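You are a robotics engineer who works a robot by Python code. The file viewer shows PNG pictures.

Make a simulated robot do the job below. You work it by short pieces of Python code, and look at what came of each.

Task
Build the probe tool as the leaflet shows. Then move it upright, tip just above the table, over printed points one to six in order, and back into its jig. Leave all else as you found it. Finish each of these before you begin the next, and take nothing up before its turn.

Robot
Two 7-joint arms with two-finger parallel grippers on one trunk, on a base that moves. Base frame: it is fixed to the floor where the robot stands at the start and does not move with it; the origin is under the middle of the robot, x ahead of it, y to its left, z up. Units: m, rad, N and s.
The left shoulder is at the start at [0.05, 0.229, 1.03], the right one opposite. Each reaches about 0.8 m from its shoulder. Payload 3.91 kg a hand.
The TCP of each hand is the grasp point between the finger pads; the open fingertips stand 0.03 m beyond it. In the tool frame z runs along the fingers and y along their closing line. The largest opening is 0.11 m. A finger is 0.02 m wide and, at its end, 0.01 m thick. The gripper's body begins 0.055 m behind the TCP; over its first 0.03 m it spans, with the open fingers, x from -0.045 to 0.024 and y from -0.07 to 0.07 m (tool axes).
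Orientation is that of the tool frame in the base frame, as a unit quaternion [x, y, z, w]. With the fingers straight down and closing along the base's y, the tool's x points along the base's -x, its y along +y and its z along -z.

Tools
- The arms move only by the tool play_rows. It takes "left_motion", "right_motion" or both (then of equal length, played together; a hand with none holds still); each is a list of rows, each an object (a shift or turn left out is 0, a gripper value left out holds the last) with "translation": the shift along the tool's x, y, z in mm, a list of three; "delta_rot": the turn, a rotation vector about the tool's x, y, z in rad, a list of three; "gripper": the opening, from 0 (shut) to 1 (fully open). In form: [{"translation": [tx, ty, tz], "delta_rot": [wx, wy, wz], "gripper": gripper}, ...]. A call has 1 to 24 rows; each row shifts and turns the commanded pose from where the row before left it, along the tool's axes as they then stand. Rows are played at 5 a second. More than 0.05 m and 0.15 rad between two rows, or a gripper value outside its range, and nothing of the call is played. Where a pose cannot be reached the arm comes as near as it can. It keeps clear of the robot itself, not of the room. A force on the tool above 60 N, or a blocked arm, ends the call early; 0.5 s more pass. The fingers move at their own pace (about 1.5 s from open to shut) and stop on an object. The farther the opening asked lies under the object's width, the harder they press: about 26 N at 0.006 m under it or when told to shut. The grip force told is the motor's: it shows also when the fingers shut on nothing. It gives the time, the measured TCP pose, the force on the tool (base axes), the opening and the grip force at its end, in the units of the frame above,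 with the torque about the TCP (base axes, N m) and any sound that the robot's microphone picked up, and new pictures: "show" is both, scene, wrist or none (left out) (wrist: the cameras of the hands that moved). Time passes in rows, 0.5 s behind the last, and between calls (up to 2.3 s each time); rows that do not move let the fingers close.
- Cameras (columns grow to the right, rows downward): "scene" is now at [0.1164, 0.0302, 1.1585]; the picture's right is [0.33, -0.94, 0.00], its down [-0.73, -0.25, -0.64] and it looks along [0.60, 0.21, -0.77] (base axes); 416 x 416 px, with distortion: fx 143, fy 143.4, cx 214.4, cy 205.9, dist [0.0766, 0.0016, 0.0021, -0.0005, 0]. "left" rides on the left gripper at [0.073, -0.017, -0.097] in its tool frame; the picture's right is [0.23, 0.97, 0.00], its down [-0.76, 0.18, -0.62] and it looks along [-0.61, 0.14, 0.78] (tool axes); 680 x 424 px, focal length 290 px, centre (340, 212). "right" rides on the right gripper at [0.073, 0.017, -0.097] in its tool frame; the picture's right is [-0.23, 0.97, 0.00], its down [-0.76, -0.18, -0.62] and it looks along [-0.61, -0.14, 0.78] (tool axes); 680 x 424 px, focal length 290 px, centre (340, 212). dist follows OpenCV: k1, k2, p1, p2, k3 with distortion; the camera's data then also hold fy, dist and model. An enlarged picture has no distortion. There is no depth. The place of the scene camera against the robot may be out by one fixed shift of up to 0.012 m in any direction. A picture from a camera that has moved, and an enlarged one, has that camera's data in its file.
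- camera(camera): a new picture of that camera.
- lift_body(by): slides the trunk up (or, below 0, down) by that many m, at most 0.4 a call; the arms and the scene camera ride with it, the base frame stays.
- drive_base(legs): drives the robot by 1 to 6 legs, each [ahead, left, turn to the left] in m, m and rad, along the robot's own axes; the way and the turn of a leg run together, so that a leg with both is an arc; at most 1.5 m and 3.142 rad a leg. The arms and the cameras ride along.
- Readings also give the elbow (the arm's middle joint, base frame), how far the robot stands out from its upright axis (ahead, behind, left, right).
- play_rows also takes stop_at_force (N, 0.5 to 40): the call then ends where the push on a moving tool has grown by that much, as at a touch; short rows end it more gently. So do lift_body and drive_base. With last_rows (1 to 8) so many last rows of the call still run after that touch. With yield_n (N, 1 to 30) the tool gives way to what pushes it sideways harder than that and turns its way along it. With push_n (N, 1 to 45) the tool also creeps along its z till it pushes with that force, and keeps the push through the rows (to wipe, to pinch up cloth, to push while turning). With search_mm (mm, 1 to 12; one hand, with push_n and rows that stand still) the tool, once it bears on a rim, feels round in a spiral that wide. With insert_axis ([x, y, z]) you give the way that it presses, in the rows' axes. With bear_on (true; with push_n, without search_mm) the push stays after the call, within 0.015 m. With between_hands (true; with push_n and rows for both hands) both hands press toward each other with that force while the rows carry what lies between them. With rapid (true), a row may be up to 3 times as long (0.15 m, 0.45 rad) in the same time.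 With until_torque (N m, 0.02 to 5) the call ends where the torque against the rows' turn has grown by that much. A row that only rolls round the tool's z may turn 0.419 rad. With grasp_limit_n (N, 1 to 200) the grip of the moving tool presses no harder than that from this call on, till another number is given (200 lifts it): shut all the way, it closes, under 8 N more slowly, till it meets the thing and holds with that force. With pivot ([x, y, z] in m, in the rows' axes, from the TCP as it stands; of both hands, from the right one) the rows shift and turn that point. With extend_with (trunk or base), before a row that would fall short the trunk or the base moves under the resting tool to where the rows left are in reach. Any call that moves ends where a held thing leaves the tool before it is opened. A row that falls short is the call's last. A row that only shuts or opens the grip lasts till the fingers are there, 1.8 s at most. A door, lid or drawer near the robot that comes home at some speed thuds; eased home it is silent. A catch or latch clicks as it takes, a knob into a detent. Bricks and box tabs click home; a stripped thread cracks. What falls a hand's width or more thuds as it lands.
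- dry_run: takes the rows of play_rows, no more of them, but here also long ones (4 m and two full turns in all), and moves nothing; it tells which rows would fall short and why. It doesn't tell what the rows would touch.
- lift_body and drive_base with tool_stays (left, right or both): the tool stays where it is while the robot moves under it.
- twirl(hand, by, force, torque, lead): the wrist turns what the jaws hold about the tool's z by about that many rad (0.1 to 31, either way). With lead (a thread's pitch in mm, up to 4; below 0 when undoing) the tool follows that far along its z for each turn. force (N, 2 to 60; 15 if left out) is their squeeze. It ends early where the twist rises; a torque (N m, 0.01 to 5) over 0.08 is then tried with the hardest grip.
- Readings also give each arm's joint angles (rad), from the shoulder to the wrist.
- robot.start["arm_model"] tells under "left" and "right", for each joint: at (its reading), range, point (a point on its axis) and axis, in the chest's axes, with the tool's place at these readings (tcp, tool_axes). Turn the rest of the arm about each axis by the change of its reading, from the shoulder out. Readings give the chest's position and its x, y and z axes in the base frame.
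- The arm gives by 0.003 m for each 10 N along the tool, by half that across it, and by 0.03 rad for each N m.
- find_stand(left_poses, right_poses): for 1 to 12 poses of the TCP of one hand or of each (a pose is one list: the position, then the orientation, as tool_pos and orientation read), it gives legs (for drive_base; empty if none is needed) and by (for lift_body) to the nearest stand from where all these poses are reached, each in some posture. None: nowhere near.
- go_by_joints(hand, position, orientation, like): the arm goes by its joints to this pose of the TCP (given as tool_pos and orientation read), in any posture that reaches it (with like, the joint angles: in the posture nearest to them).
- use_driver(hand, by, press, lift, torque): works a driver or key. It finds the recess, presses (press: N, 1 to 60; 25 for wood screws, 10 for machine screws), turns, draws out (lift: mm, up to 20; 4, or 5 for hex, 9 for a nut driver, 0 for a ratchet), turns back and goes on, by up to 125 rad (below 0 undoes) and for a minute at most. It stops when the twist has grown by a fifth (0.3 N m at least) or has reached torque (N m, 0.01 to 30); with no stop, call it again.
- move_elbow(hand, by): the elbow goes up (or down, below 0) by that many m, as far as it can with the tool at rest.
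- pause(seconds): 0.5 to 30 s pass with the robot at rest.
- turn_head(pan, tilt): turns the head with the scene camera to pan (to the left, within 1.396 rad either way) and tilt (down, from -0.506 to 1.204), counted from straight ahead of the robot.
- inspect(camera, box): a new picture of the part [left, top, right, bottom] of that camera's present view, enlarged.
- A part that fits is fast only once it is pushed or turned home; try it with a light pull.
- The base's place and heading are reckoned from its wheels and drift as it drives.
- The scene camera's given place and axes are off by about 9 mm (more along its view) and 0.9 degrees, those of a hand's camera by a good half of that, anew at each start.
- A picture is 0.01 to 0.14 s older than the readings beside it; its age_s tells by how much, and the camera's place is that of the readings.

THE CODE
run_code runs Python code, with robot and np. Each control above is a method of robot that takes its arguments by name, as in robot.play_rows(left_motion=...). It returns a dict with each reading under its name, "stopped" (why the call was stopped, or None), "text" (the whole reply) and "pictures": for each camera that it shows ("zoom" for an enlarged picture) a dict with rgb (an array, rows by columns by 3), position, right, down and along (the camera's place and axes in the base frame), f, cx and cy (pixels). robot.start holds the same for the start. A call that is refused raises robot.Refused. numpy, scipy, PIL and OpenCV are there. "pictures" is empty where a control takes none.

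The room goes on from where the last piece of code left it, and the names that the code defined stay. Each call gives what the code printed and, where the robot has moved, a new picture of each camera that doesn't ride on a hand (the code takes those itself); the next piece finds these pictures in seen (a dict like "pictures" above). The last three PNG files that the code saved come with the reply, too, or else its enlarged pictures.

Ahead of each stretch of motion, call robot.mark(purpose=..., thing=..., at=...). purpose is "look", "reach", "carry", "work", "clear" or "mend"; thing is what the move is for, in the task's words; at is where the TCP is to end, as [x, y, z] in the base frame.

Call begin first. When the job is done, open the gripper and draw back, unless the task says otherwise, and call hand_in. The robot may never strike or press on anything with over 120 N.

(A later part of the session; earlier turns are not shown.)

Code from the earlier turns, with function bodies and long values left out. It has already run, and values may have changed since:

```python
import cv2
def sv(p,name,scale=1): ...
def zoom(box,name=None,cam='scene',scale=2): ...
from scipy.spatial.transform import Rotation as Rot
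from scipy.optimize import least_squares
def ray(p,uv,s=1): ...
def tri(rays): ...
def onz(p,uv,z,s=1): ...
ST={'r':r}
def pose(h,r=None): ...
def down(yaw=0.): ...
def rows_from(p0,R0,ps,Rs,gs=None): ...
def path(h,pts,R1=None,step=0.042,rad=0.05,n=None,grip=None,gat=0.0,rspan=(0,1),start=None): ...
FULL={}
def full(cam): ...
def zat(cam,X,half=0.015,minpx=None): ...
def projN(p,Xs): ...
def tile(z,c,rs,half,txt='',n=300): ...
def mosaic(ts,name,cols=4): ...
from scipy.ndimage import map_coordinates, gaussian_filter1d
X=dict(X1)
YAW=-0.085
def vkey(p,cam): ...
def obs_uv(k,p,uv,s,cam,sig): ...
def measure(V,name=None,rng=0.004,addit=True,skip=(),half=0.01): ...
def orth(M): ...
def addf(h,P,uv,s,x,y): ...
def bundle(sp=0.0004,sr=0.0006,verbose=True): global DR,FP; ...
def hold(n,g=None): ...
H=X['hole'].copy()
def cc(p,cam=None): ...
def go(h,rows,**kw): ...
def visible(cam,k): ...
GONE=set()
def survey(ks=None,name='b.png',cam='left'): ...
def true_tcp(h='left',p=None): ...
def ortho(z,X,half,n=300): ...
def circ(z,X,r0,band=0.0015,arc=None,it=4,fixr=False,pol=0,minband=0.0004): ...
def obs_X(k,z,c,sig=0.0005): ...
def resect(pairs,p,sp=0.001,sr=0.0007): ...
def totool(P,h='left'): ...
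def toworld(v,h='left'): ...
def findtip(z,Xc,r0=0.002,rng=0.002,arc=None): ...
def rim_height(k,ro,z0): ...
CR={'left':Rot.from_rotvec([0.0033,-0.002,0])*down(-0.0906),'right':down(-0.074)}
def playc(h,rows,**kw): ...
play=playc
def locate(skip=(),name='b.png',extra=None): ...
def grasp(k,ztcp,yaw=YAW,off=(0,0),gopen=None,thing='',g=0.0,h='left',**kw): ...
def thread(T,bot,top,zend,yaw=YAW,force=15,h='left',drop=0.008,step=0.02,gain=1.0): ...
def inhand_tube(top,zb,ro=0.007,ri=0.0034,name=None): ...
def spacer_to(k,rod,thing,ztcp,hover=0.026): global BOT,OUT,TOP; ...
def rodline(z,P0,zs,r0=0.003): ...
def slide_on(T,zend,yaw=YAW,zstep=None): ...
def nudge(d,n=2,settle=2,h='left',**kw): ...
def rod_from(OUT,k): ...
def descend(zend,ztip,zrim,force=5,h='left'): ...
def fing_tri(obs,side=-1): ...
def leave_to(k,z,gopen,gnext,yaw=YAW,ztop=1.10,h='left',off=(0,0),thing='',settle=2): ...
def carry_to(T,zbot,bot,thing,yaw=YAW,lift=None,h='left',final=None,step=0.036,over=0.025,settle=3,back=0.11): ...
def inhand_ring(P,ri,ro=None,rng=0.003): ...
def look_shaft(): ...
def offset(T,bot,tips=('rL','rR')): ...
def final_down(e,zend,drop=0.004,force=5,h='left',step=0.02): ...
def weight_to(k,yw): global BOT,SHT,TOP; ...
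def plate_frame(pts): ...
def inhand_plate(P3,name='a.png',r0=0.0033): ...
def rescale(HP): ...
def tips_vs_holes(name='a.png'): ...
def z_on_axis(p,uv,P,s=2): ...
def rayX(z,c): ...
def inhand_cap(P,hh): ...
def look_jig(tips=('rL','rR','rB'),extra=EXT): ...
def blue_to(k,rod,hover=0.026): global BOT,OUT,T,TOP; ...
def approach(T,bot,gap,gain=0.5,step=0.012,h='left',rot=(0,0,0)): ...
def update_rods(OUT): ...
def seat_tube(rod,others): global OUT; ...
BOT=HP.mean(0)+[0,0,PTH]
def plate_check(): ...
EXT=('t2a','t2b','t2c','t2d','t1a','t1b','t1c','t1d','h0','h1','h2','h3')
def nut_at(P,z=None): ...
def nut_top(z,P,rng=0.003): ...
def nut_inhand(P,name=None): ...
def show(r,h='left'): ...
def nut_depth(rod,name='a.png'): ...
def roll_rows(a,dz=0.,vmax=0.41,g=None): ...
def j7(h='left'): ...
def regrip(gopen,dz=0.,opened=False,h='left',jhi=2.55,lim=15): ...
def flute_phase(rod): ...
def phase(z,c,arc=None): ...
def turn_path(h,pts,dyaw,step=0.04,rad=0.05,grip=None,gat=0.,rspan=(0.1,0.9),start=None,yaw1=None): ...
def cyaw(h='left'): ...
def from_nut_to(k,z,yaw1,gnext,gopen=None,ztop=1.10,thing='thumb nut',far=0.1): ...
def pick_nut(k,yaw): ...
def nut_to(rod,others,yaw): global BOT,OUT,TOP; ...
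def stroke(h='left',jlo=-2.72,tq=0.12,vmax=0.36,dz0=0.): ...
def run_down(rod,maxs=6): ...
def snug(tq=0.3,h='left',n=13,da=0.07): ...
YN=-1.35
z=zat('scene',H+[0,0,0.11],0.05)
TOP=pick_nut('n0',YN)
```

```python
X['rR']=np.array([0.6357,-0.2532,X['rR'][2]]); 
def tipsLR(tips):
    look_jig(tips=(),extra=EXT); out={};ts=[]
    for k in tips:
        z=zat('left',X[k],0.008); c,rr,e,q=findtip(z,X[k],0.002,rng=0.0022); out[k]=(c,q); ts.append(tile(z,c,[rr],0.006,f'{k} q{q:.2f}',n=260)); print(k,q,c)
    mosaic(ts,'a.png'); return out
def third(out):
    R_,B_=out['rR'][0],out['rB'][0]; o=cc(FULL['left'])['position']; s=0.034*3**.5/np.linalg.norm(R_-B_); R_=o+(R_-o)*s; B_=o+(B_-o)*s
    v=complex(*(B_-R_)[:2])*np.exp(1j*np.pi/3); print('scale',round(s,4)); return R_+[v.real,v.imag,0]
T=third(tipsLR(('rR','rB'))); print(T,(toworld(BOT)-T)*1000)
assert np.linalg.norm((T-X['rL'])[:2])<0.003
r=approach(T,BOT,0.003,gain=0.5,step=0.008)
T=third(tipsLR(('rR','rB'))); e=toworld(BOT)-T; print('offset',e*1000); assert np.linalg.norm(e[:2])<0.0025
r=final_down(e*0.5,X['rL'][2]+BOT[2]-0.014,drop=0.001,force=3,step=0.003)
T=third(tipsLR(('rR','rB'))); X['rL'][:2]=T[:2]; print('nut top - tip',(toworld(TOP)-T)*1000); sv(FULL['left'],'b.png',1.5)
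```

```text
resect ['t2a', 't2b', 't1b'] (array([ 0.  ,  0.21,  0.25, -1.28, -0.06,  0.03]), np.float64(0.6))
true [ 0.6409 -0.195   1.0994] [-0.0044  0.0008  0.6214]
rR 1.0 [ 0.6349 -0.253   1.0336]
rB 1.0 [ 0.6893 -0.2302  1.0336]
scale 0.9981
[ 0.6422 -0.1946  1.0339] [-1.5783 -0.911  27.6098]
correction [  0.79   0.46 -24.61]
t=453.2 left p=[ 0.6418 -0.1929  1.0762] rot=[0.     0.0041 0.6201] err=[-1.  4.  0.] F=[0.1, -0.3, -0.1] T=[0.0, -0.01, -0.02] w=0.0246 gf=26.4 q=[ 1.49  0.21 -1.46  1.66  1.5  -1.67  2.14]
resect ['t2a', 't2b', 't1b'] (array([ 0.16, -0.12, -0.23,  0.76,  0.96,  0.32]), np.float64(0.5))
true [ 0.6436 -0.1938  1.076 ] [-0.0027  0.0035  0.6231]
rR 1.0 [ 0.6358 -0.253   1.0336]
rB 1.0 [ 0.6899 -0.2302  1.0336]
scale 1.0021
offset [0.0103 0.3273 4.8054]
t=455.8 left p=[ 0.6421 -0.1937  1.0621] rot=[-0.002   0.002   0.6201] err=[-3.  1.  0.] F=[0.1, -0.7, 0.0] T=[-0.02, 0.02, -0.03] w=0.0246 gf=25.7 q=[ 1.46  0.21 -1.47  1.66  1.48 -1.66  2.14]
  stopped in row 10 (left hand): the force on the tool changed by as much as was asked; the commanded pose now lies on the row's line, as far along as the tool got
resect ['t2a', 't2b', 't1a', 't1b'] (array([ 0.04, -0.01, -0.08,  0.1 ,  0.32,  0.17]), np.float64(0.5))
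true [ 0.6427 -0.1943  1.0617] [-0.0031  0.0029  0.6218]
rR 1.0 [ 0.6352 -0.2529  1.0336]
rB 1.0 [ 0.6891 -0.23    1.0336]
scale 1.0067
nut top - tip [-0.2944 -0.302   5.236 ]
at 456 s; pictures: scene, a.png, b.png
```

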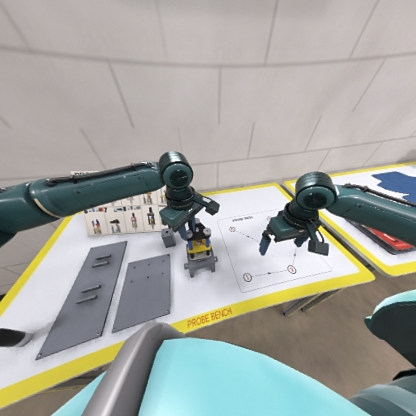

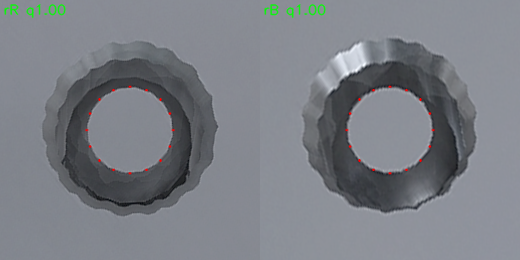

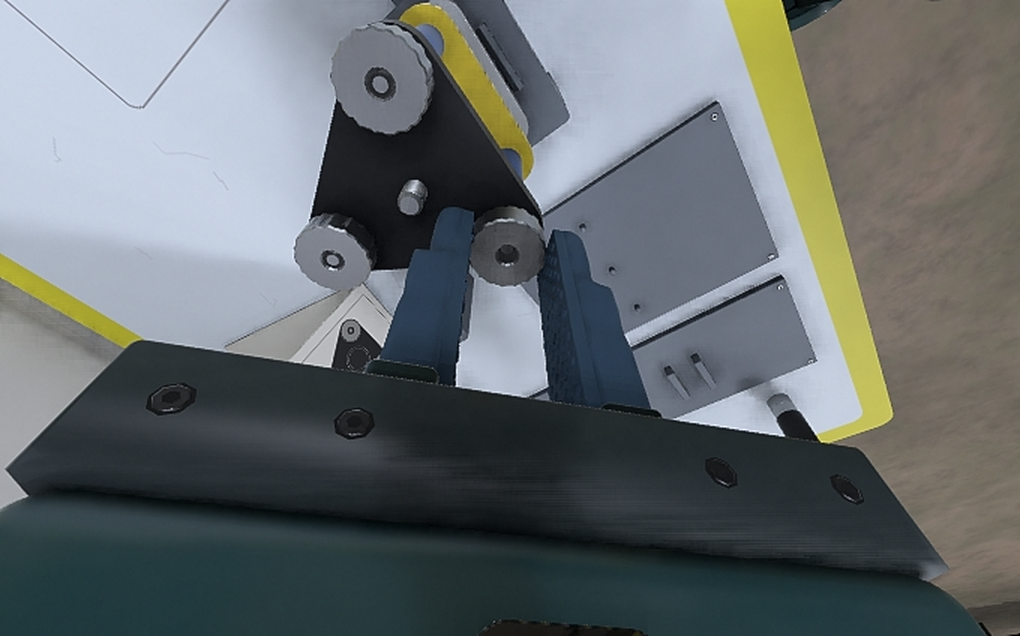

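```python
r=run_down('rL')
if r['stopped']:
    if j7()<-1.7: r=regrip(0.275,jhi=-1.55,lim=200)
    r=snug(); full('left'); N=nut_depth('rL','b.png')
sv(FULL['left'],'a.png',1.5)
```

```text
t=459.3 left p=[ 0.6426 -0.1936  1.0603] rot=[0.0024 0.0024 2.0477] err=[-1.  3.  7.] F=[-1.3, -1.5, -0.2] T=[-0.03, -0.04, 0.05] w=0.0246 gf=25.8 q=[ 1.52  0.21 -1.54  1.66  1.52 -1.6  -2.71]
  turned 4.86
tip [ 0.6434 -0.1934  1.0336] 0.98 nut top above tip (mm) 3.54 side [0.02 0.02] 0.87 in hand [-0.05 -0.04 24.61]
== total 4.9
t=464.0 left p=[ 0.6429 -0.1932  1.0629] rot=[0.     0.     1.1982] err=[0. 0. 6.] F=[0.5, 0.1, 0.3] T=[0.01, -0.04, -0.03] w=0.0244 gf=15.3 q=[ 1.46  0.2  -1.46  1.66  1.47 -1.67  2.72]
t=468.0 left p=[ 0.6434 -0.1931  1.0603] rot=[ 0.0024 -0.0024  2.045 ] err=[3. 1. 6.] F=[-2.0, 0.0, -0.1] T=[-0.01, -0.03, 0.01] w=0.0244 gf=15.2 q=[ 1.54  0.21 -1.56  1.66  1.54 -1.58 -2.71]
  turned 5.43
tip [ 0.6435 -0.1938  1.0336] 1.0 nut top above tip (mm) 2.89 side [0.03 0.03] 0.77 in hand [ 0.56  0.   25.01]
== total 10.3
t=472.8 left p=[ 0.6426 -0.192   1.0594] rot=[0.0021 0.0064 1.1965] err=[-2.  6.  7.] F=[0.1, 0.0, 0.0] T=[0.01, 0.02, 0.0] w=0.0241 gf=15.4 q=[ 1.44  0.2  -1.45  1.66  1.45 -1.68  2.71]
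t=476.9 left p=[ 0.6436 -0.1922  1.0595] rot=[-0.0024  0.0048  2.046 ] err=[-4.  0.  3.] F=[-0.6, -0.8, 0.5] T=[0.03, -0.05, -0.04] w=0.024 gf=15.1 q=[ 1.51  0.22 -1.54  1.66  1.51 -1.59 -2.71]
  turned 5.42
tip [ 0.6431 -0.1937  1.0336] 1.0 nut top above tip (mm) 1.99 side [0.02 0.02] 0.81 in hand [ 1.14 -0.21 22.93]
== total 15.7
t=482.1 left p=[ 0.6436 -0.1926  1.0595] rot=[0.     0.0021 1.1982] err=[-1.  2.  4.] F=[-0.5, -0.3, -0.3] T=[0.02, -0.01, -0.02] w=0.0247 gf=14.7 q=[ 1.43  0.2  -1.45  1.66  1.44 -1.68  2.71]
t=486.1 left p=[ 0.6429 -0.1939  1.0577] rot=[ 0.0048 -0.0024  2.0494] err=[4. 2. 2.] F=[-1.2, 1.2, -0.7] T=[0.02, -0.02, 0.0] w=0.0247 gf=14.8 q=[ 1.52  0.21 -1.55  1.66  1.53 -1.59 -2.71]
  turned 5.42
tip [ 0.6433 -0.1946  1.0336] 1.0 nut top above tip (mm) 1.11 side [0.01 0.01] 0.94 in hand [ 1.04 -0.06 23.82]
== total 21.1
t=490.6 left p=[ 0.6436 -0.1925  1.059 ] rot=[0.     0.0042 1.1982] err=[-2.  3.  4.] F=[-1.0, 0.6, 0.3] T=[0.0, -0.06, 0.05] w=0.0241 gf=26.4 q=[ 1.44  0.2  -1.45  1.66  1.45 -1.68  2.71]
t=496.9 left p=[ 0.6435 -0.1919  1.0582] rot=[-0.     -0.      2.0577] err=[ 0.  0. 10.] F=[-0.7, 0.8, 1.0] T=[-0.02, 0.01, 0.25] w=0.0241 gf=26.2 q=[ 1.53  0.21 -1.56  1.66  1.53 -1.58 -2.7 ]
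  turned 5.41
tip [ 0.643  -0.1958  1.0336] 1.0 nut top above tip (mm) 0.36 side [-0. -0.] 0.94 in hand [ 1.89 -0.13 23.25]
== total 26.5
t=501.4 left p=[ 0.6423 -0.1934  1.058 ] rot=[ 0.0021 -0.0021  1.1965] err=[ 3. -1. 11.] F=[-0.1, 0.9, 0.5] T=[-0.01, -0.04, 0.04] w=0.024 gf=25.9 q=[ 1.44  0.2  -1.46  1.66  1.45 -1.67  2.71]
t=502.4 left p=[ 0.6418 -0.1938  1.058 ] rot=[0.     0.     0.9989] err=[  0.   0. 363.] F=[-1.4, -0.4, 0.1] T=[-0.02, 0.05, -0.14] w=0.024 gf=26.4 q=[ 1.44  0.2  -1.45  1.66  1.44 -1.67  2.52]
  stopped in row 3 (left hand): the torque grew by the amount asked; the commanded pose is now the measured one
  turned 0.19
tip [ 0.6418 -0.1967  1.0336] 1.0 nut top above tip (mm) -0.96 side [-0.26  0.09] 0.61 in hand [ 1.97  0.17 24.48]
== total 26.7
t=506.1 left p=[ 0.6428 -0.1942  1.0574] rot=[0.     0.     0.2708] err=[  0.   0. 112.] F=[-0.1, -0.4, -0.1] T=[0.01, -0.03, -0.11] w=0.0242 gf=26.0 q=[ 1.44  0.2  -1.47  1.66  1.45 -1.65  1.78]
  stopped in row 12 (left hand): the torque grew by the amount asked; the commanded pose is now the measured one
  turned 0.73
tip [ 0.6405 -0.1946  1.0336] 1.0 nut top above tip (mm) 0.21 side [-0.01  0.02] 0.84 in hand [ 1.75 -0.17 22.68]
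at 506 s; pictures: scene, b.png, a.png
```

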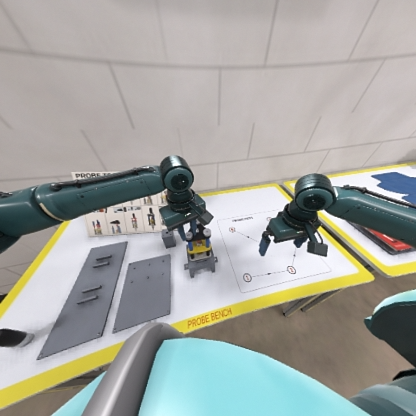

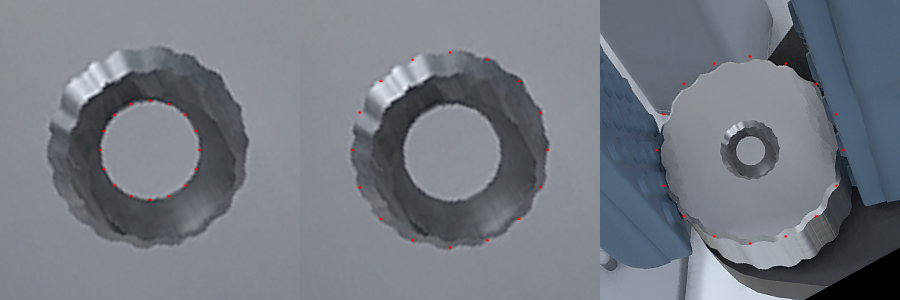

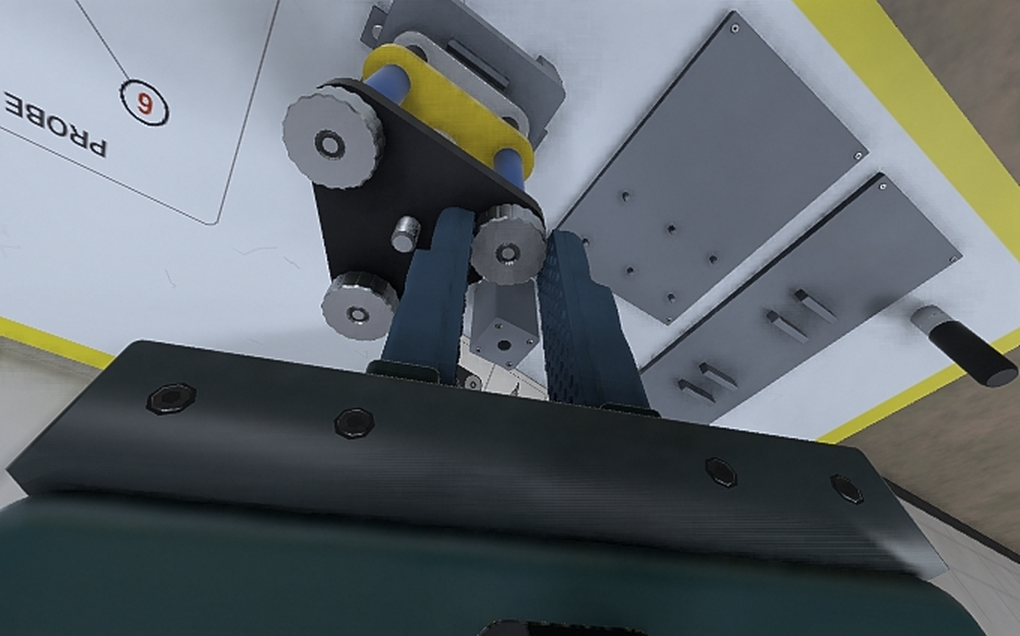

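```python
look_jig(tips=(),extra=EXT); ZH0=zat('left',X['handle']-[0,0,0.045],0.06)
p0=pose('left')[0]; t=np.array([X['handle'][0],X['handle'][1],0.955]); d=(t-p0)*[1,1,0]; d/=np.linalg.norm(d); YH=0.2
rows=hold(1,0.275)+path('left',[[p0[0],p0[1],1.10],p0*[1,1,0]+d*0.15+[0,0,1.10],t+[0,0,0.06],t],down(YH),step=0.042,rad=[0.02,0.06,0.05],grip=0.42,gat=0.2,start=(p0,CR['left']),rspan=(0.1,0.8))+hold(2)
print(len(rows),robot.dry_run(left_motion=rows)['text'])
robot.mark(purpose='reach',thing='handle',at=[round(t[0],4),round(t[1],4),0.893]); r=go('left',rows)
locate(name=None); sv(FULL['left'],'a.png',1.5); ZH1=zat('left',X['handle']-[0,0,0.03],0.04); sv(ZH1,'b.png',1.5); sv(ZH0,'c.png',1.5)
```

```text
resect ['t2a', 't2b', 't2d', 't1a', 't1b', 'h0', 'h1'] (array([-0.57, -0.46,  0.29,  0.81, -0.14,  0.1 ]), np.float64(0.8))
true [ 0.643  -0.1942  1.0566] [-0.0008  0.0001  0.2713]
19 every row is in reach
t=510.2 left p=[0.6095 0.2918 0.954 ] rot=[-0.004   0.002   0.2003] err=[-4.  2.  0.] F=[-0.1, 0.6, 0.2] T=[0.0, 0.02, -0.02] w=0.046 gf=0.1 q=[ 1.04  1.54 -1.44  1.87  1.44 -1.2   0.62]
['t2d'] (array([ 0.07,  0.09, -0.03, -0.41,  0.16, -0.48]), np.float64(0.1))
true [0.6098 0.2913 0.9522] [-0.0056  0.0028  0.1999]
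at 510 s; pictures: scene, a.png, b.png, c.png
```

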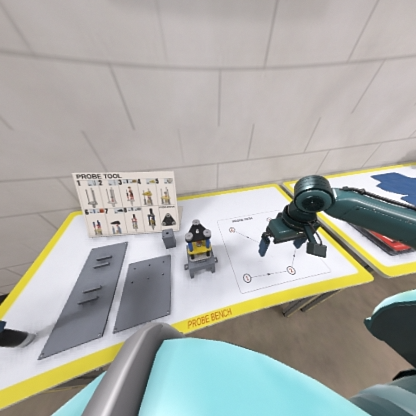

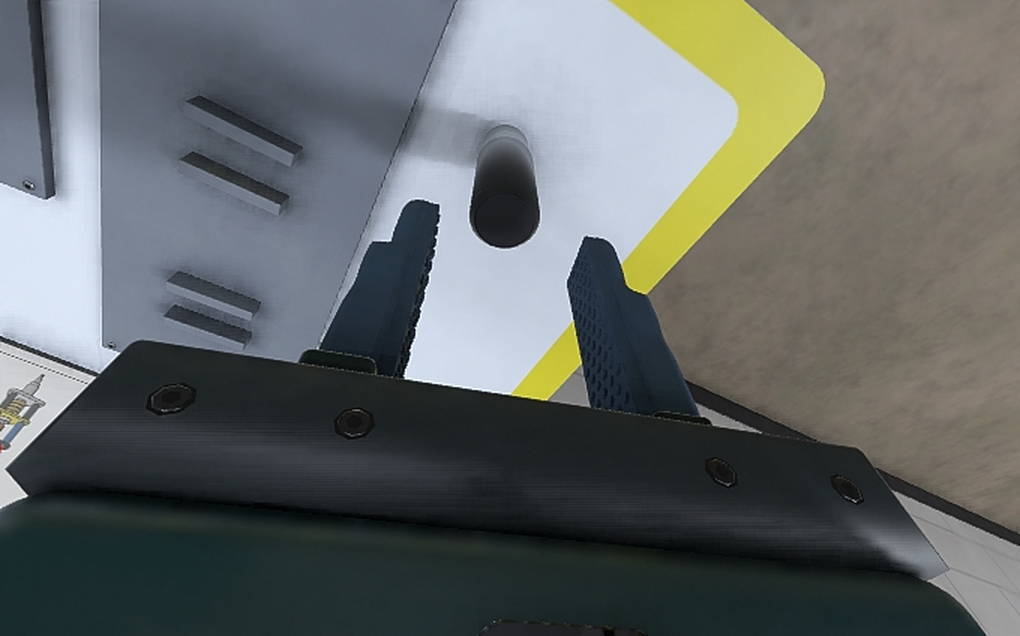

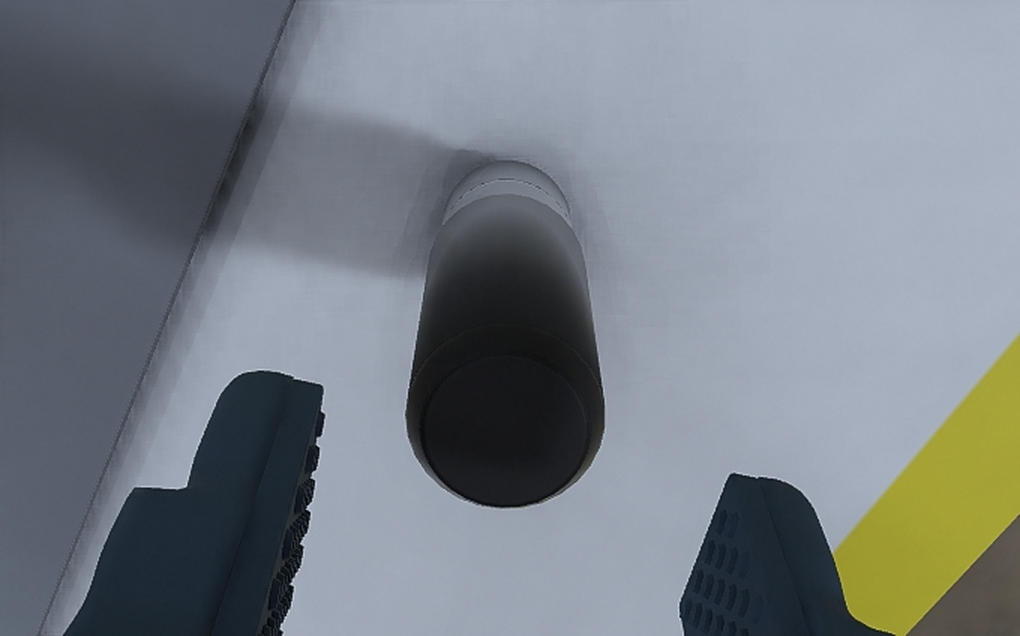

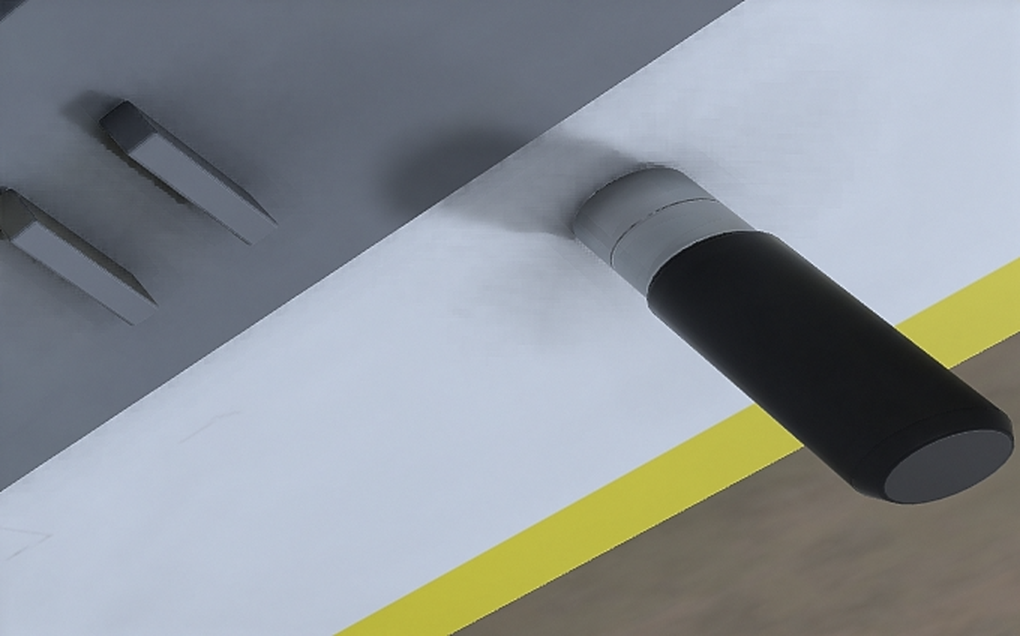

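```python
p=full('left'); sv(p,'l.png',1.5)
s=full('scene'); sv(s,'s.png',2)
print(X['handle'],X['stud'],X['st'])
```

```text
[0.6108 0.2908 0.8929] [0.7985 0.1536 0.8413] [ 0.655  -0.2256  0.9783]
at 510 s; pictures: l.png, s.png
```

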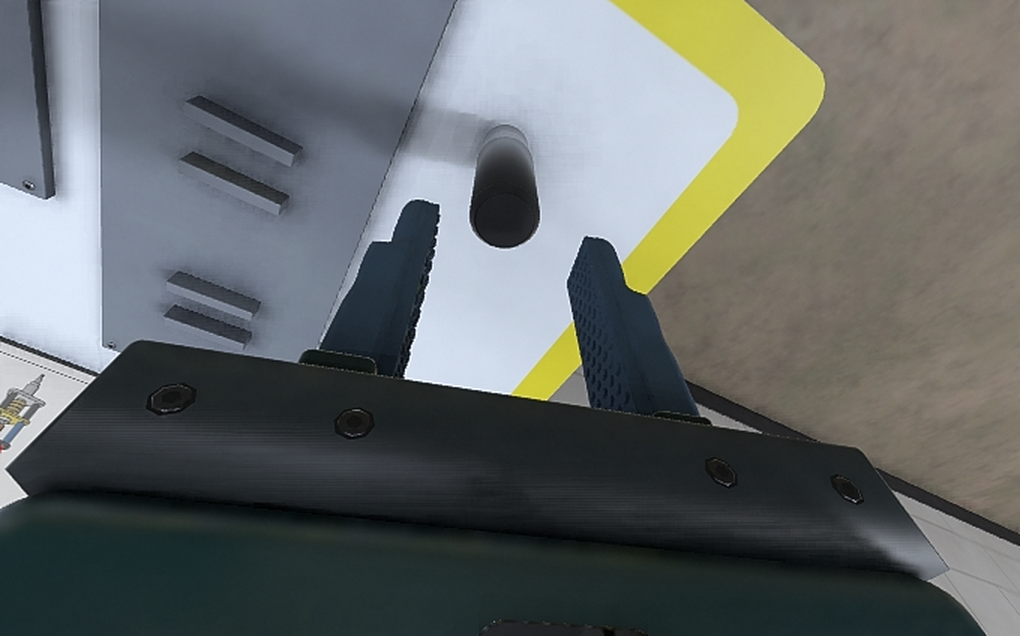

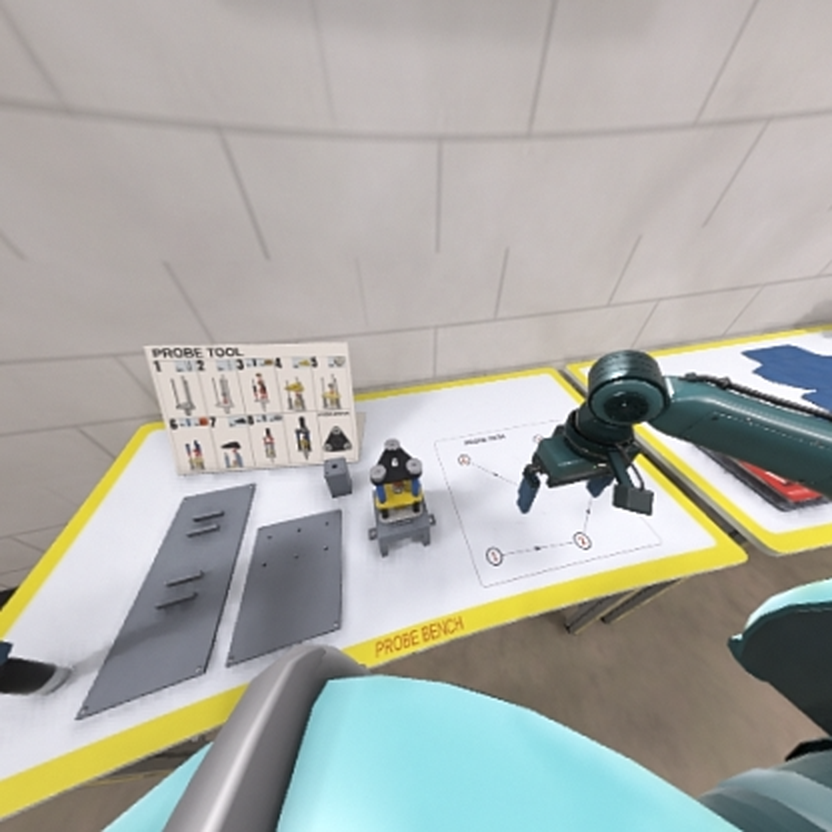

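```python
z=zoom([290,70,380,175],'z.png','left',1.5); z['cam']='left'; ZH2=z
print(z['rgb'].shape, true_tcp()[0], (true_tcp()[1]*down(0.2).inv()).as_rotvec())
for zz in (0.890,0.893,0.896):
    c,rr,e,q=circ(z,[0.611,0.291,zz],0.011,band=0.002); print(zz,c,rr,e,q)
sv(ZH0,'z0.png',1.5)
```

```text
(424, 680, 3) [0.6098 0.2913 0.9522] [-0.0059  0.0023 -0.0001]
0.89 [0.6116 0.2903 0.89  ] 0.010997388236275852 0.1774653027615371 0.4111111111111111
0.893 [0.6108 0.2894 0.893 ] 0.010922570095501481 0.12519106953783316 0.5555555555555556
0.896 [0.6116 0.2909 0.896 ] 0.013547564797518126 0.09151193410103509 0.6444444444444445
at 510 s; pictures: z.png, z0.png
```

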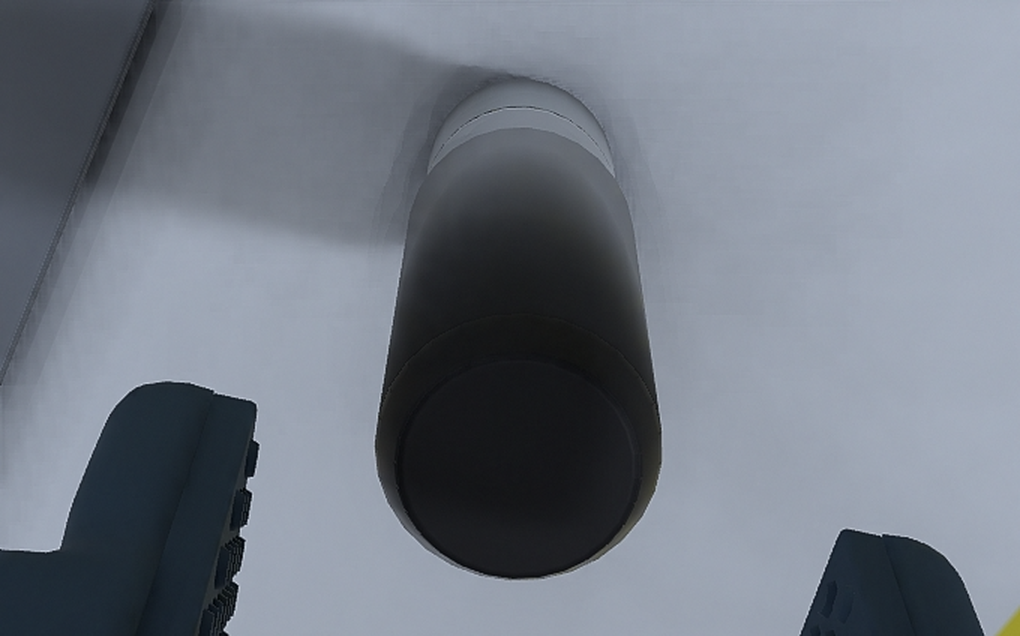

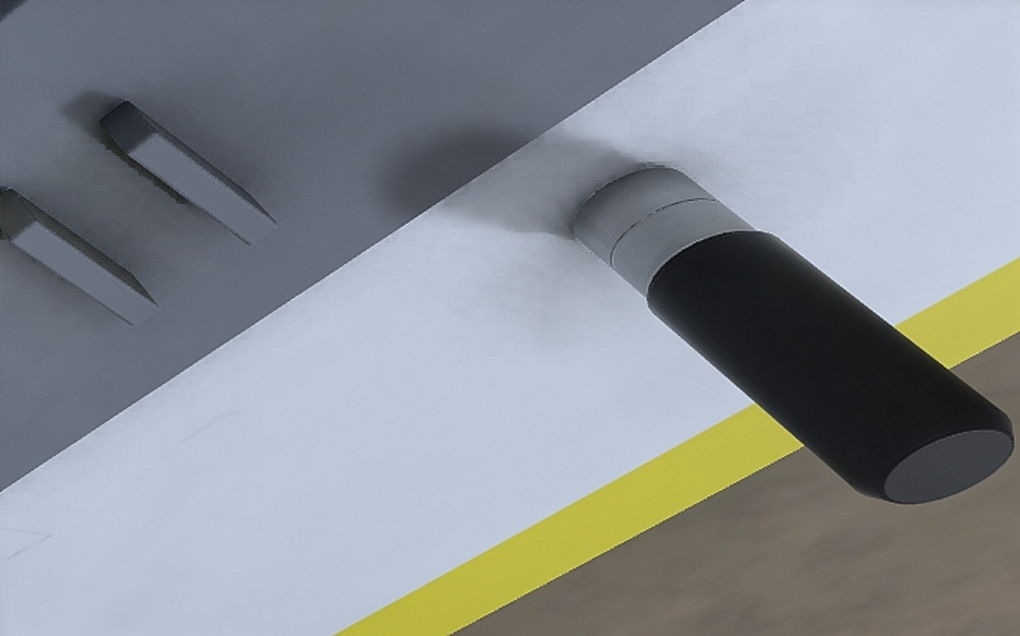

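```python
ZH0['cam']='left'
print(tri([ray(cc(ZH0),(948,466),1.5),ray(cc(ZH2),(518,465),1.5)]))
def edges(z,g=0.5):
    im=(255*(z['rgb']/255.)**g).astype(np.uint8); return im
obs={'top':[(ZH2,[(400,465),(636,460),(520,361),(520,577),(434,388),(604,390),(440,548),(598,548)]),(ZH0,[(884,487),(1012,445),(985,430),(915,503),(940,441),(965,490)])],
     'bot':[(ZH2,[(520,77),(470,95),(575,92)]),(ZH0,[(574,230),(600,187),(650,166),(680,171)])],
     'seam':[(ZH2,[(520,107),(450,135),(590,133),(480,115),(560,115)]),(ZH0,[(611,262),(625,233),(660,209),(710,198)])],
     'ch':[(ZH2,[(520,315),(420,355),(615,350)])]}
def f(x):
    cx,cy,zt,rt,rb,zs,zc,rc,zb=x; out=[]
    for k,(zz,r_) in {'top':(zt,rt),'bot':(zb,rb),'seam':(zs,rb),'ch':(zc,rc)}.items():
        for z,pts in obs[k]:
            for uv in pts:
                P=onz(cc(z),uv,zz,1.5); out.append((np.hypot(P[0]-cx,P[1]-cy)-r_)*1000)
    out.append((zb-0.7995)*300); out.append((rc-0.013)*300)
    return out
s=least_squares(f,[0.611,0.291,0.893,0.011,0.012,0.81,0.889,0.013,0.8],x_scale=0.001); print(s.x.round(4),np.round(s.fun,2))
for uv in [(376,450),(661,450)]: print(onz(cc(ZH2),uv,s.x[6],1.5))
```

```text
(array([0.6146, 0.2922, 0.892 ]), [0.02068697528995974, 0.020686975289837147])
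[0.6149 0.2926 0.892  0.0115 0.0127 0.8133 0.8865 0.0135 0.7997] [ 0.23 -0.19 -0.42  0.35  0.2  -0.06  0.28  0.07 -0.05 -0.11  0.18 -0.29 -0.13 -0.07 -0.17 -0.35  0.2  -0.27 -0.1   0.3   0.28 -0.3   0.14  0.14 -0.13 -0.22
  0.02 -0.16 -0.01  0.6  -0.08  0.05  0.07  0.07  0.14]
[0.6215 0.2796 0.8865]
[0.6095 0.3057 0.8865]
at 510 s; pictures: none, as the robot has not moved
```

```python
ts=[]
for z in (ZH2,ZH0):
    c,rr,e,q=circ(z,[0.6149,0.2926,0.892],0.0115,band=0.0007); print(c,rr,e,q); ts.append(tile(z,c,[rr],0.018,n=400))
mosaic(ts,'t.png')
print(ST['r']['left_joint angles'], robot.start['arm_model']['left'])
```

```text
[0.6154 0.2926 0.892 ] 0.011646396673961465 0.10189782073565576 0.6333333333333333
[0.6146 0.292  0.892 ] 0.011688845507080938 0.12645493977255126 0.5666666666666667
[1.042, 1.538, -1.436, 1.868, 1.438, -1.199, 0.625] {'at': [0.07261, 0.02758, -0.54437, 1.68285, 0.06178, -1.73049, 0.55187], 'range': [[-1.15192, 2.96706], [-0.40143, 2.56563], [-2.56563, 2.56563], [0.03491, 2.51327], [-2.86234, 2.86234], [-2.00713, 2.00713], [-3.00197, 3.00197]], 'point': [[0.05, 0.1646, 0.0], [0.05, 0.229, 0.0], [0.0568, 0.2316, -0.0927], [0.0896, 0.2272, -0.3081], [0.1737, 0.1769, -0.3125], [0.3452, 0.0713, -0.2801], [0.3452, 0.0713, -0.3351]], 'axis': [[0.0, -1.0, 0.0], [0.9974, 0.0, 0.0726], [-0.0726, -0.0275, 0.997], [-0.5148, -0.8551, -0.0611], [-0.8407, 0.5175, -0.1591], [-0.5242, -0.8516, -0.0001], [0.0, -0.0001, 1.0]], 'slides': [False, False, False, False, False, False, False], 'tcp': [0.3452, 0.0713, -0.4701], 'tool_axes': [[-1.0, 0.0, 0.0], [0.0, 1.0, 0.0001], [0.0, 0.0001, -1.0]]}
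at 510 s; pictures: t.png
```

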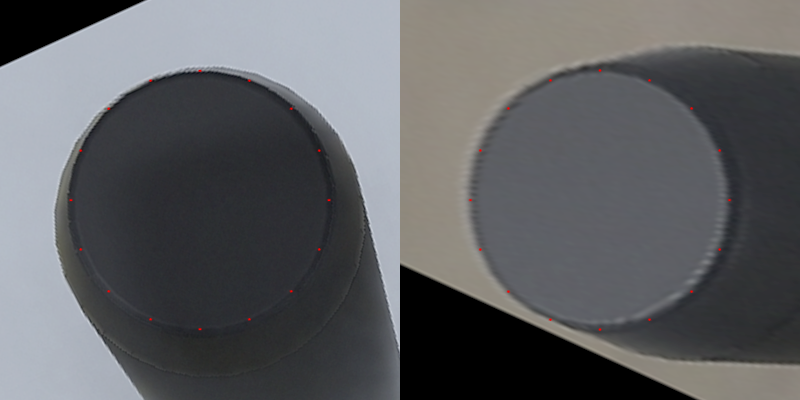

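```python
X['handle']=np.array([0.6153,0.2926,0.892])
t0,Rt=true_tcp(); t=np.array([0.6148,0.2925,0.880])
robot.mark(purpose='reach',thing='handle',at=t.tolist())
dR=Rot.from_rotvec([0.003,-0.001,0])
r=play('left',path('left',[t+[0,0,0.045],t],dR*CR['left'],step=0.02,rad=0.015,start=(t0,CR['left']),rspan=(0,0.5)))
p=full('left'); sv(p,'l.png',1.5)
z=zat('left',X['handle'],0.02); sv(z,'z.png',1.5); ZH3=z
print(true_tcp()[0],(true_tcp()[1]*down(0.2).inv()).as_rotvec())
```

```text
t=511.7 left p=[0.6143 0.2923 0.8826] rot=[0.004  0.     0.2003] err=[1. 1. 0.] F=[-0.4, 0.1, 0.0] T=[-0.02, -0.01, -0.01] w=0.046 gf=0.1 q=[ 1.    1.44 -1.55  1.74  1.38 -1.04  0.64]
[0.6157 0.2929 0.882 ] [ 0.0043 -0.0013  0.0015]
at 512 s; pictures: scene, l.png, z.png
```

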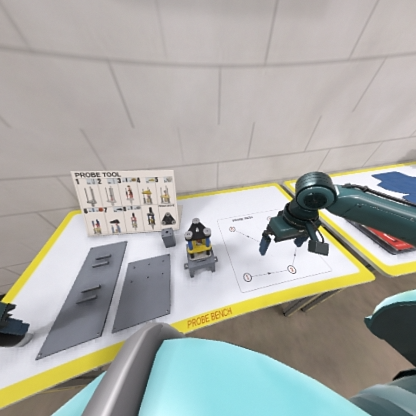

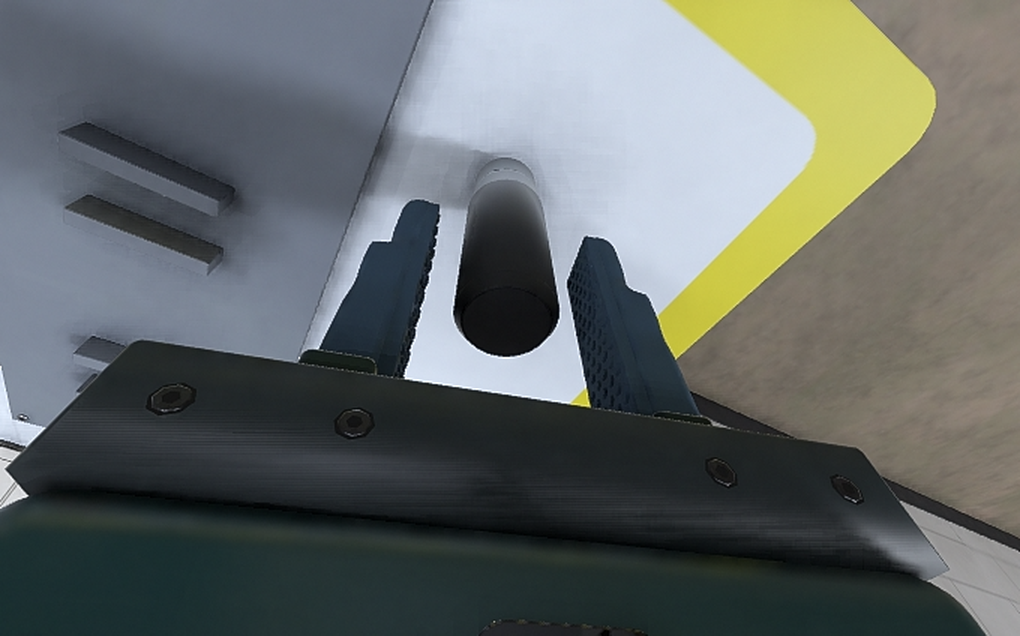

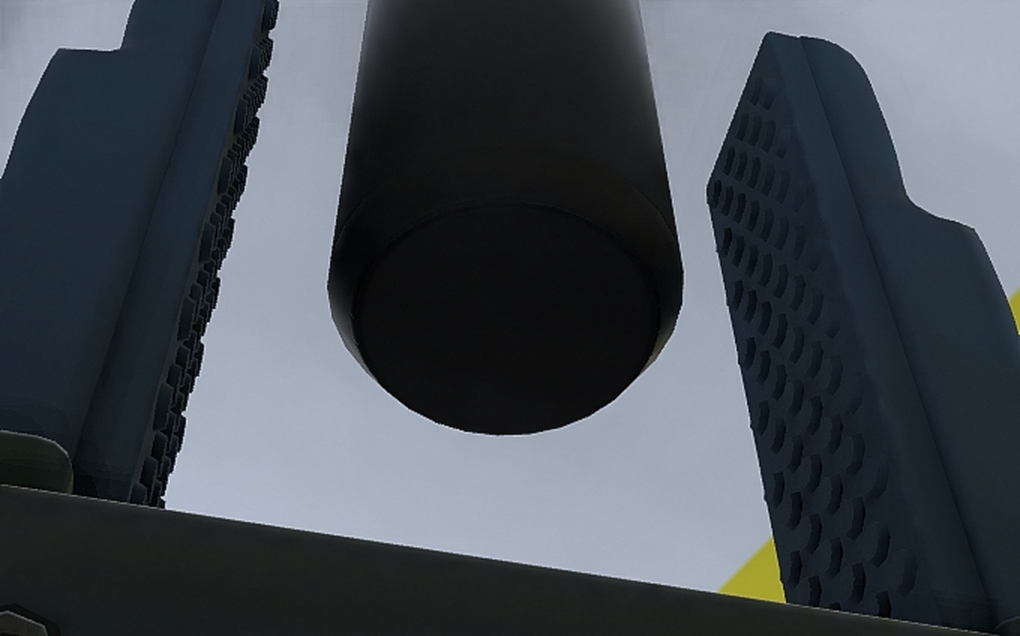

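```python
for zz in (0.890,0.891,0.892,0.893,0.894):
    P=onz(cc(ZH3),(507,317),zz,1.5)
    c,rr,e,q=circ(ZH3,P,0.0116,band=0.001); print(zz,c.round(4),round(rr*1000,2),round(e,2),round(q,2),(totool(c)*1000).round(2))
cs=[]
for z in (ZH0,ZH2,ZH3):
    c,rr,e,q=circ(z,[0.6152,0.2926,0.892] if z is not ZH3 else onz(cc(ZH3),(507,317),0.892,1.5),0.0116,band=0.0007); o=cc(z)['position']; cs.append((o,(c-o)/np.linalg.norm(c-o))); print(rr*1000/np.linalg.norm(c-o),np.linalg.norm(c-o))
print(tri(cs))
z=zoom([300,90,375,150],'z.png','left',1.5); z['cam']='left'; ZH4=z
```

```text
0.89 [0.6176 0.2933 0.89  ] 12.1 0.06 0.71 [-1.96  0.   -7.98]
0.891 [0.6169 0.2929 0.891 ] 11.96 0.06 0.71 [-1.15 -0.19 -8.98]
0.892 [0.6161 0.2926 0.892 ] 11.83 0.06 0.71 [-0.35 -0.38 -9.98]
0.893 [0.6154 0.2922 0.893 ] 11.69 0.07 0.7 [  0.46  -0.57 -10.98]
0.894 [0.6146 0.2919 0.894 ] 11.56 0.05 0.7 [  1.26  -0.77 -11.99]
19.991101244139397 0.5851363775191525
66.02077199579695 0.1765342978672749
103.62367774748307 0.11418699676910057
(array([0.6151, 0.2923, 0.8924]), [0.6949375866552319, 0.20287001284702225, 0.5698070544499784])
at 512 s; pictures: z.png
```

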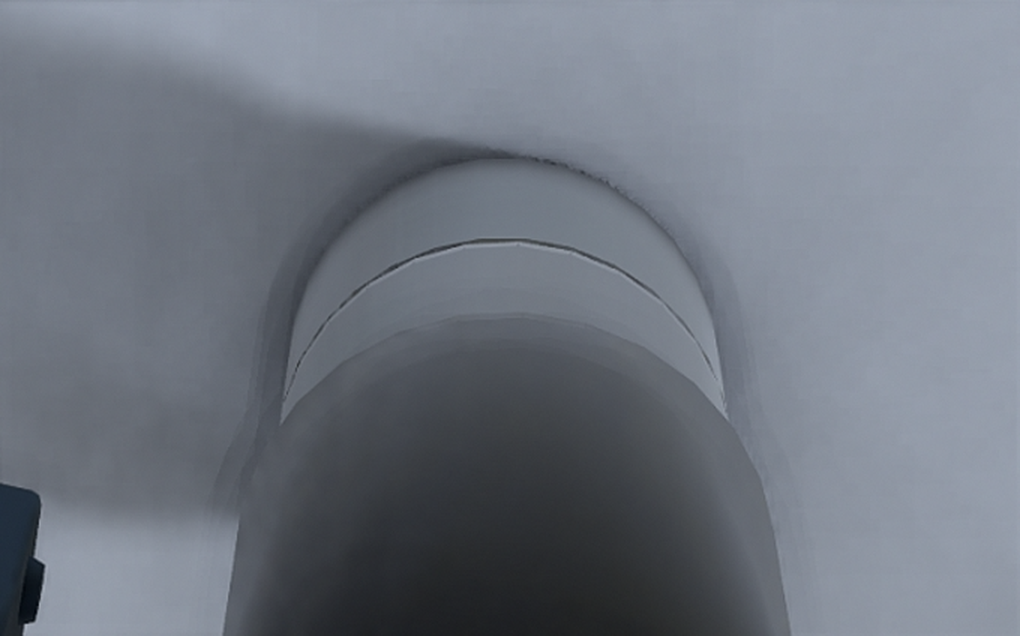

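```python
def circpts(z,c,r_,arc=None,band=0.0005,n=40,pol=0):
    p=cc(z); im=cv2.GaussianBlur(z['rgb'].astype(np.float32),(0,0),0.8)
    th=np.linspace(0,2*np.pi,n,endpoint=False) if arc is None else np.linspace(*arc,n); dv=np.stack([np.cos(th),np.sin(th),0*th],1); t=np.linspace(-band,band,61)
    uv=projN(p,np.array(c)+dv[:,None,:]*(r_+t)[None,:,None])
    pr=np.stack([map_coordinates(im[...,k],[uv[...,1],uv[...,0]],order=1,mode='nearest') for k in range(3)],-1)
    gg=gaussian_filter1d(np.sqrt(pr+5),1.5,axis=1,order=1); g=np.linalg.norm(gg,axis=2); g[:,:2]=0;g[:,-2:]=0; j=g.argmax(1)
    return [tuple(uv[i,j[i]]*1.5+0.25) for i in range(n)]
tops=[]
for z,P in ((ZH0,[0.6146,0.292,0.892]),(ZH2,[0.6154,0.2926,0.892]),(ZH3,[0.6161,0.2926,0.892])):
    c,rr,e,q=circ(z,P,0.0117,band=0.0007); tops.append(circpts(z,c,rr,band=0.0003))
V=[{'top':[(ZH0,tops[0])],'bot':[(ZH0,[(574,230),(600,187),(650,166),(680,171)])],'seam':[(ZH0,[(611,262),(625,233),(660,209),(710,198)])]},
   {'top':[(ZH2,tops[1])],'bot':[(ZH2,[(520,77),(470,95),(575,92)])],'seam':[(ZH2,[(520,107),(450,135),(590,133),(480,115),(560,115)])]},
   {'top':[(ZH3,tops[2])],'bot':[(ZH4,[(510,157),(400,186),(350,225),(610,184),(670,238),(310,280),(702,290)])],'seam':[(ZH4,[(505,240),(400,267),(340,307),(300,360),(610,268),(670,310),(708,360)])]}]
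def f(x):
    cx,cy,zt,rt,rb,zs,zb=x[:7]; out=[]
    for i,v in enumerate(V):
        d=x[7+6*i:13+6*i]; Rd=Rot.from_rotvec(d[:3])
        for k,(zz,r_) in {'top':(zt,rt),'bot':(zb,rb),'seam':(zs,rb)}.items():
            for z,pts in v[k]:
                for uv in pts:
                    o,dd=ray(cc(z),uv,1.5); o=o+d[3:]; dd=Rd.apply(dd); P=o+dd*(zz-o[2])/dd[2]
                    out.append((np.hypot(P[0]-cx,P[1]-cy)-r_)*1000/([0.5,0.2,0.15][i]))
        out+=list(d/np.array([0.002]*3+[0.001]*3))
    out.append((zb-0.7995)/0.0007)
    return out
s=least_squares(f,np.r_[[0.615,0.2926,0.892,0.0117,0.0127,0.813,0.7997],np.zeros(18)],x_scale=0.001,loss='soft_l1'); print((s.x[:7]*1000).round(2),(s.x[7:]*1000).round(1).reshape(3,6))
d=s.x[19:25]; o=cc(ZH3)['position']
for zz in (s.x[2],s.x[6]):
    P=np.array([s.x[0],s.x[1],zz]); P2=o+Rot.from_rotvec(d[:3]).inv().apply(P-o-d[3:]); print((totool(P2)*1000).round(2))
print(np.sqrt(np.diag(np.linalg.inv(s.jac.T@s.jac)))[:7]*1000)
```

```text
[616.01 292.45 891.45  11.8   12.81 813.16 799.71] [[-0.1 -0.5 -1.2  0.6 -0.1 -0.3]
 [-0.4 -6.5  0.  -0.9 -0.3  0.1]
 [-5.8  3.2  0.1  0.2  0.4 -0.2]]
[ -0.32  -0.41 -10.03]
[-0.52 -0.31 81.71]
[0.8983 0.8077 0.5593 0.066  0.1455 0.6396 0.6207]
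at 512 s; pictures: none, as the robot has not moved
```

```python
r=play('left',hold(1,0.0),grasp_limit_n=200)
p=full('left'); t,R=true_tcp(); print(t,(R*down(0.2).inv()).as_rotvec())
def handle_inhand(name='t.png'):
    ts=[]
    P=toworld([0,0,-0.0103]); z=zat('left',P,0.02)
    c,rr,e,q=circ(z,P,0.01178,band=0.0012); o=cc(z)['position']; c2=o+(c-o)*0.01178/rr
    print('top',(totool(c)*1000).round(2),round(rr*1000,2),round(q,2),'scaled',(totool(c2)*1000).round(2)); ts.append(tile(z,c,[rr],0.018,n=400))
    z2=zoom([300,90,375,150],'z.png','left',1.5); z2['cam']='left'
    for nm,zt,pts in (('seam',0.0683,None),):
        P=toworld([0,0,zt]); az=np.arctan2(*(o-P)[1::-1]); c,rr,e,q=circ(z2,P,0.0128,band=0.001,arc=(az-1.2,az+1.2),fixr=True); print(nm,(totool(c)*1000).round(2),q); ts.append(tile(z2,c,[rr],0.018,n=400))
    mosaic(ts,name); return z2
ZH5=handle_inhand()
```

```text
t=512.5 left p=[0.6143 0.2923 0.8828] rot=[ 0.004  -0.002   0.2003] err=[ 1. -1.  0.] F=[0.4, 0.5, 0.4] T=[-0.01, 0.0, -0.01] w=0.0283 gf=26.1 q=[ 0.99  1.44 -1.55  1.74  1.38 -1.04  0.64]
[0.6157 0.2929 0.8823] [ 0.004  -0.0019  0.0016]
top [  0.03  -0.32 -10.3 ] 11.76 0.7 scaled [ -0.07  -0.29 -10.17]
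seam [-0.37  0.03 68.3 ] 0.8857142857142857
at 513 s; pictures: scene, z.png, t.png
```

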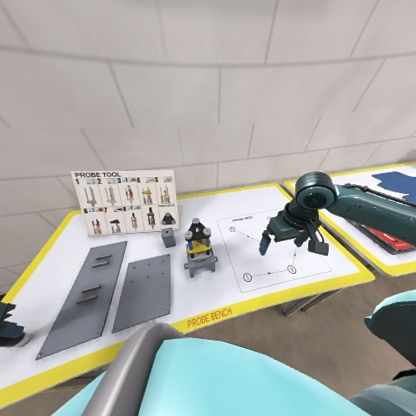

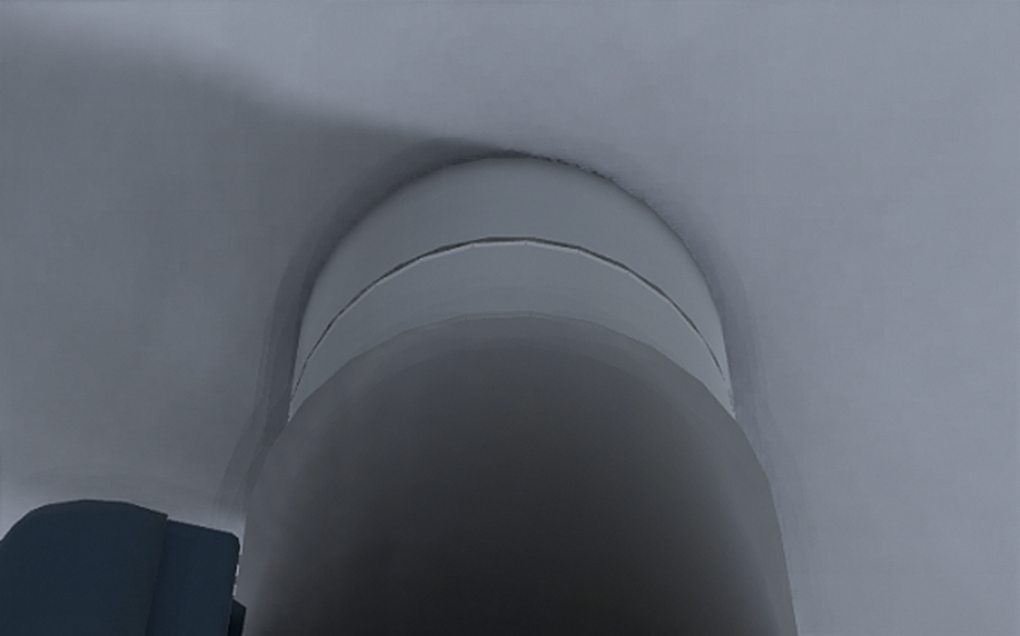

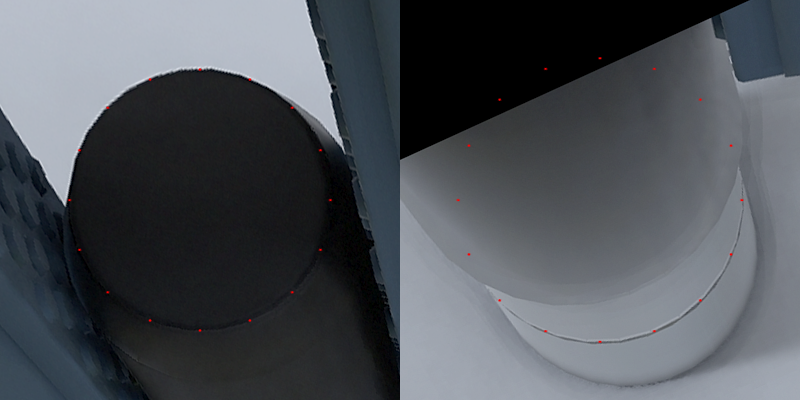

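```python
BOT=np.array([-0.0003,0.0,0.0823])
print(EXT,GONE)
st=(true_tcp()[0],CR['left'])
def dry(h,rows):
    out=robot.dry_run(**{h+'_motion':rows}); print(out['text'][:700])
T=np.array([0.6552,-0.2259,1.033])
rows=rows_from(st[0],st[1],[st[0]+[0,0,0.1],np.array([T[0],T[1]+0.1,1.16]),np.array([T[0],T[1],1.14]),np.array([T[0],T[1],1.10])],[st[1],down(YAW),down(YAW),down(YAW)],[None]*4)
dry('left',rows)
```

```text
('t2a', 't2b', 't2c', 't2d', 't1a', 't1b', 't1c', 't1d', 'h0', 'h1', 'h2', 'h3') {'bk2', 'yR', 'w2', 'yB', 'bush', 'bl1', 'bl2', 'yL', 'kB', 'bl0', 'yC', 'w0', 'kL', 'kR', 'w1', 'bk1', 'bk0'}
every row is in reach
at 513 s; pictures: scene
```

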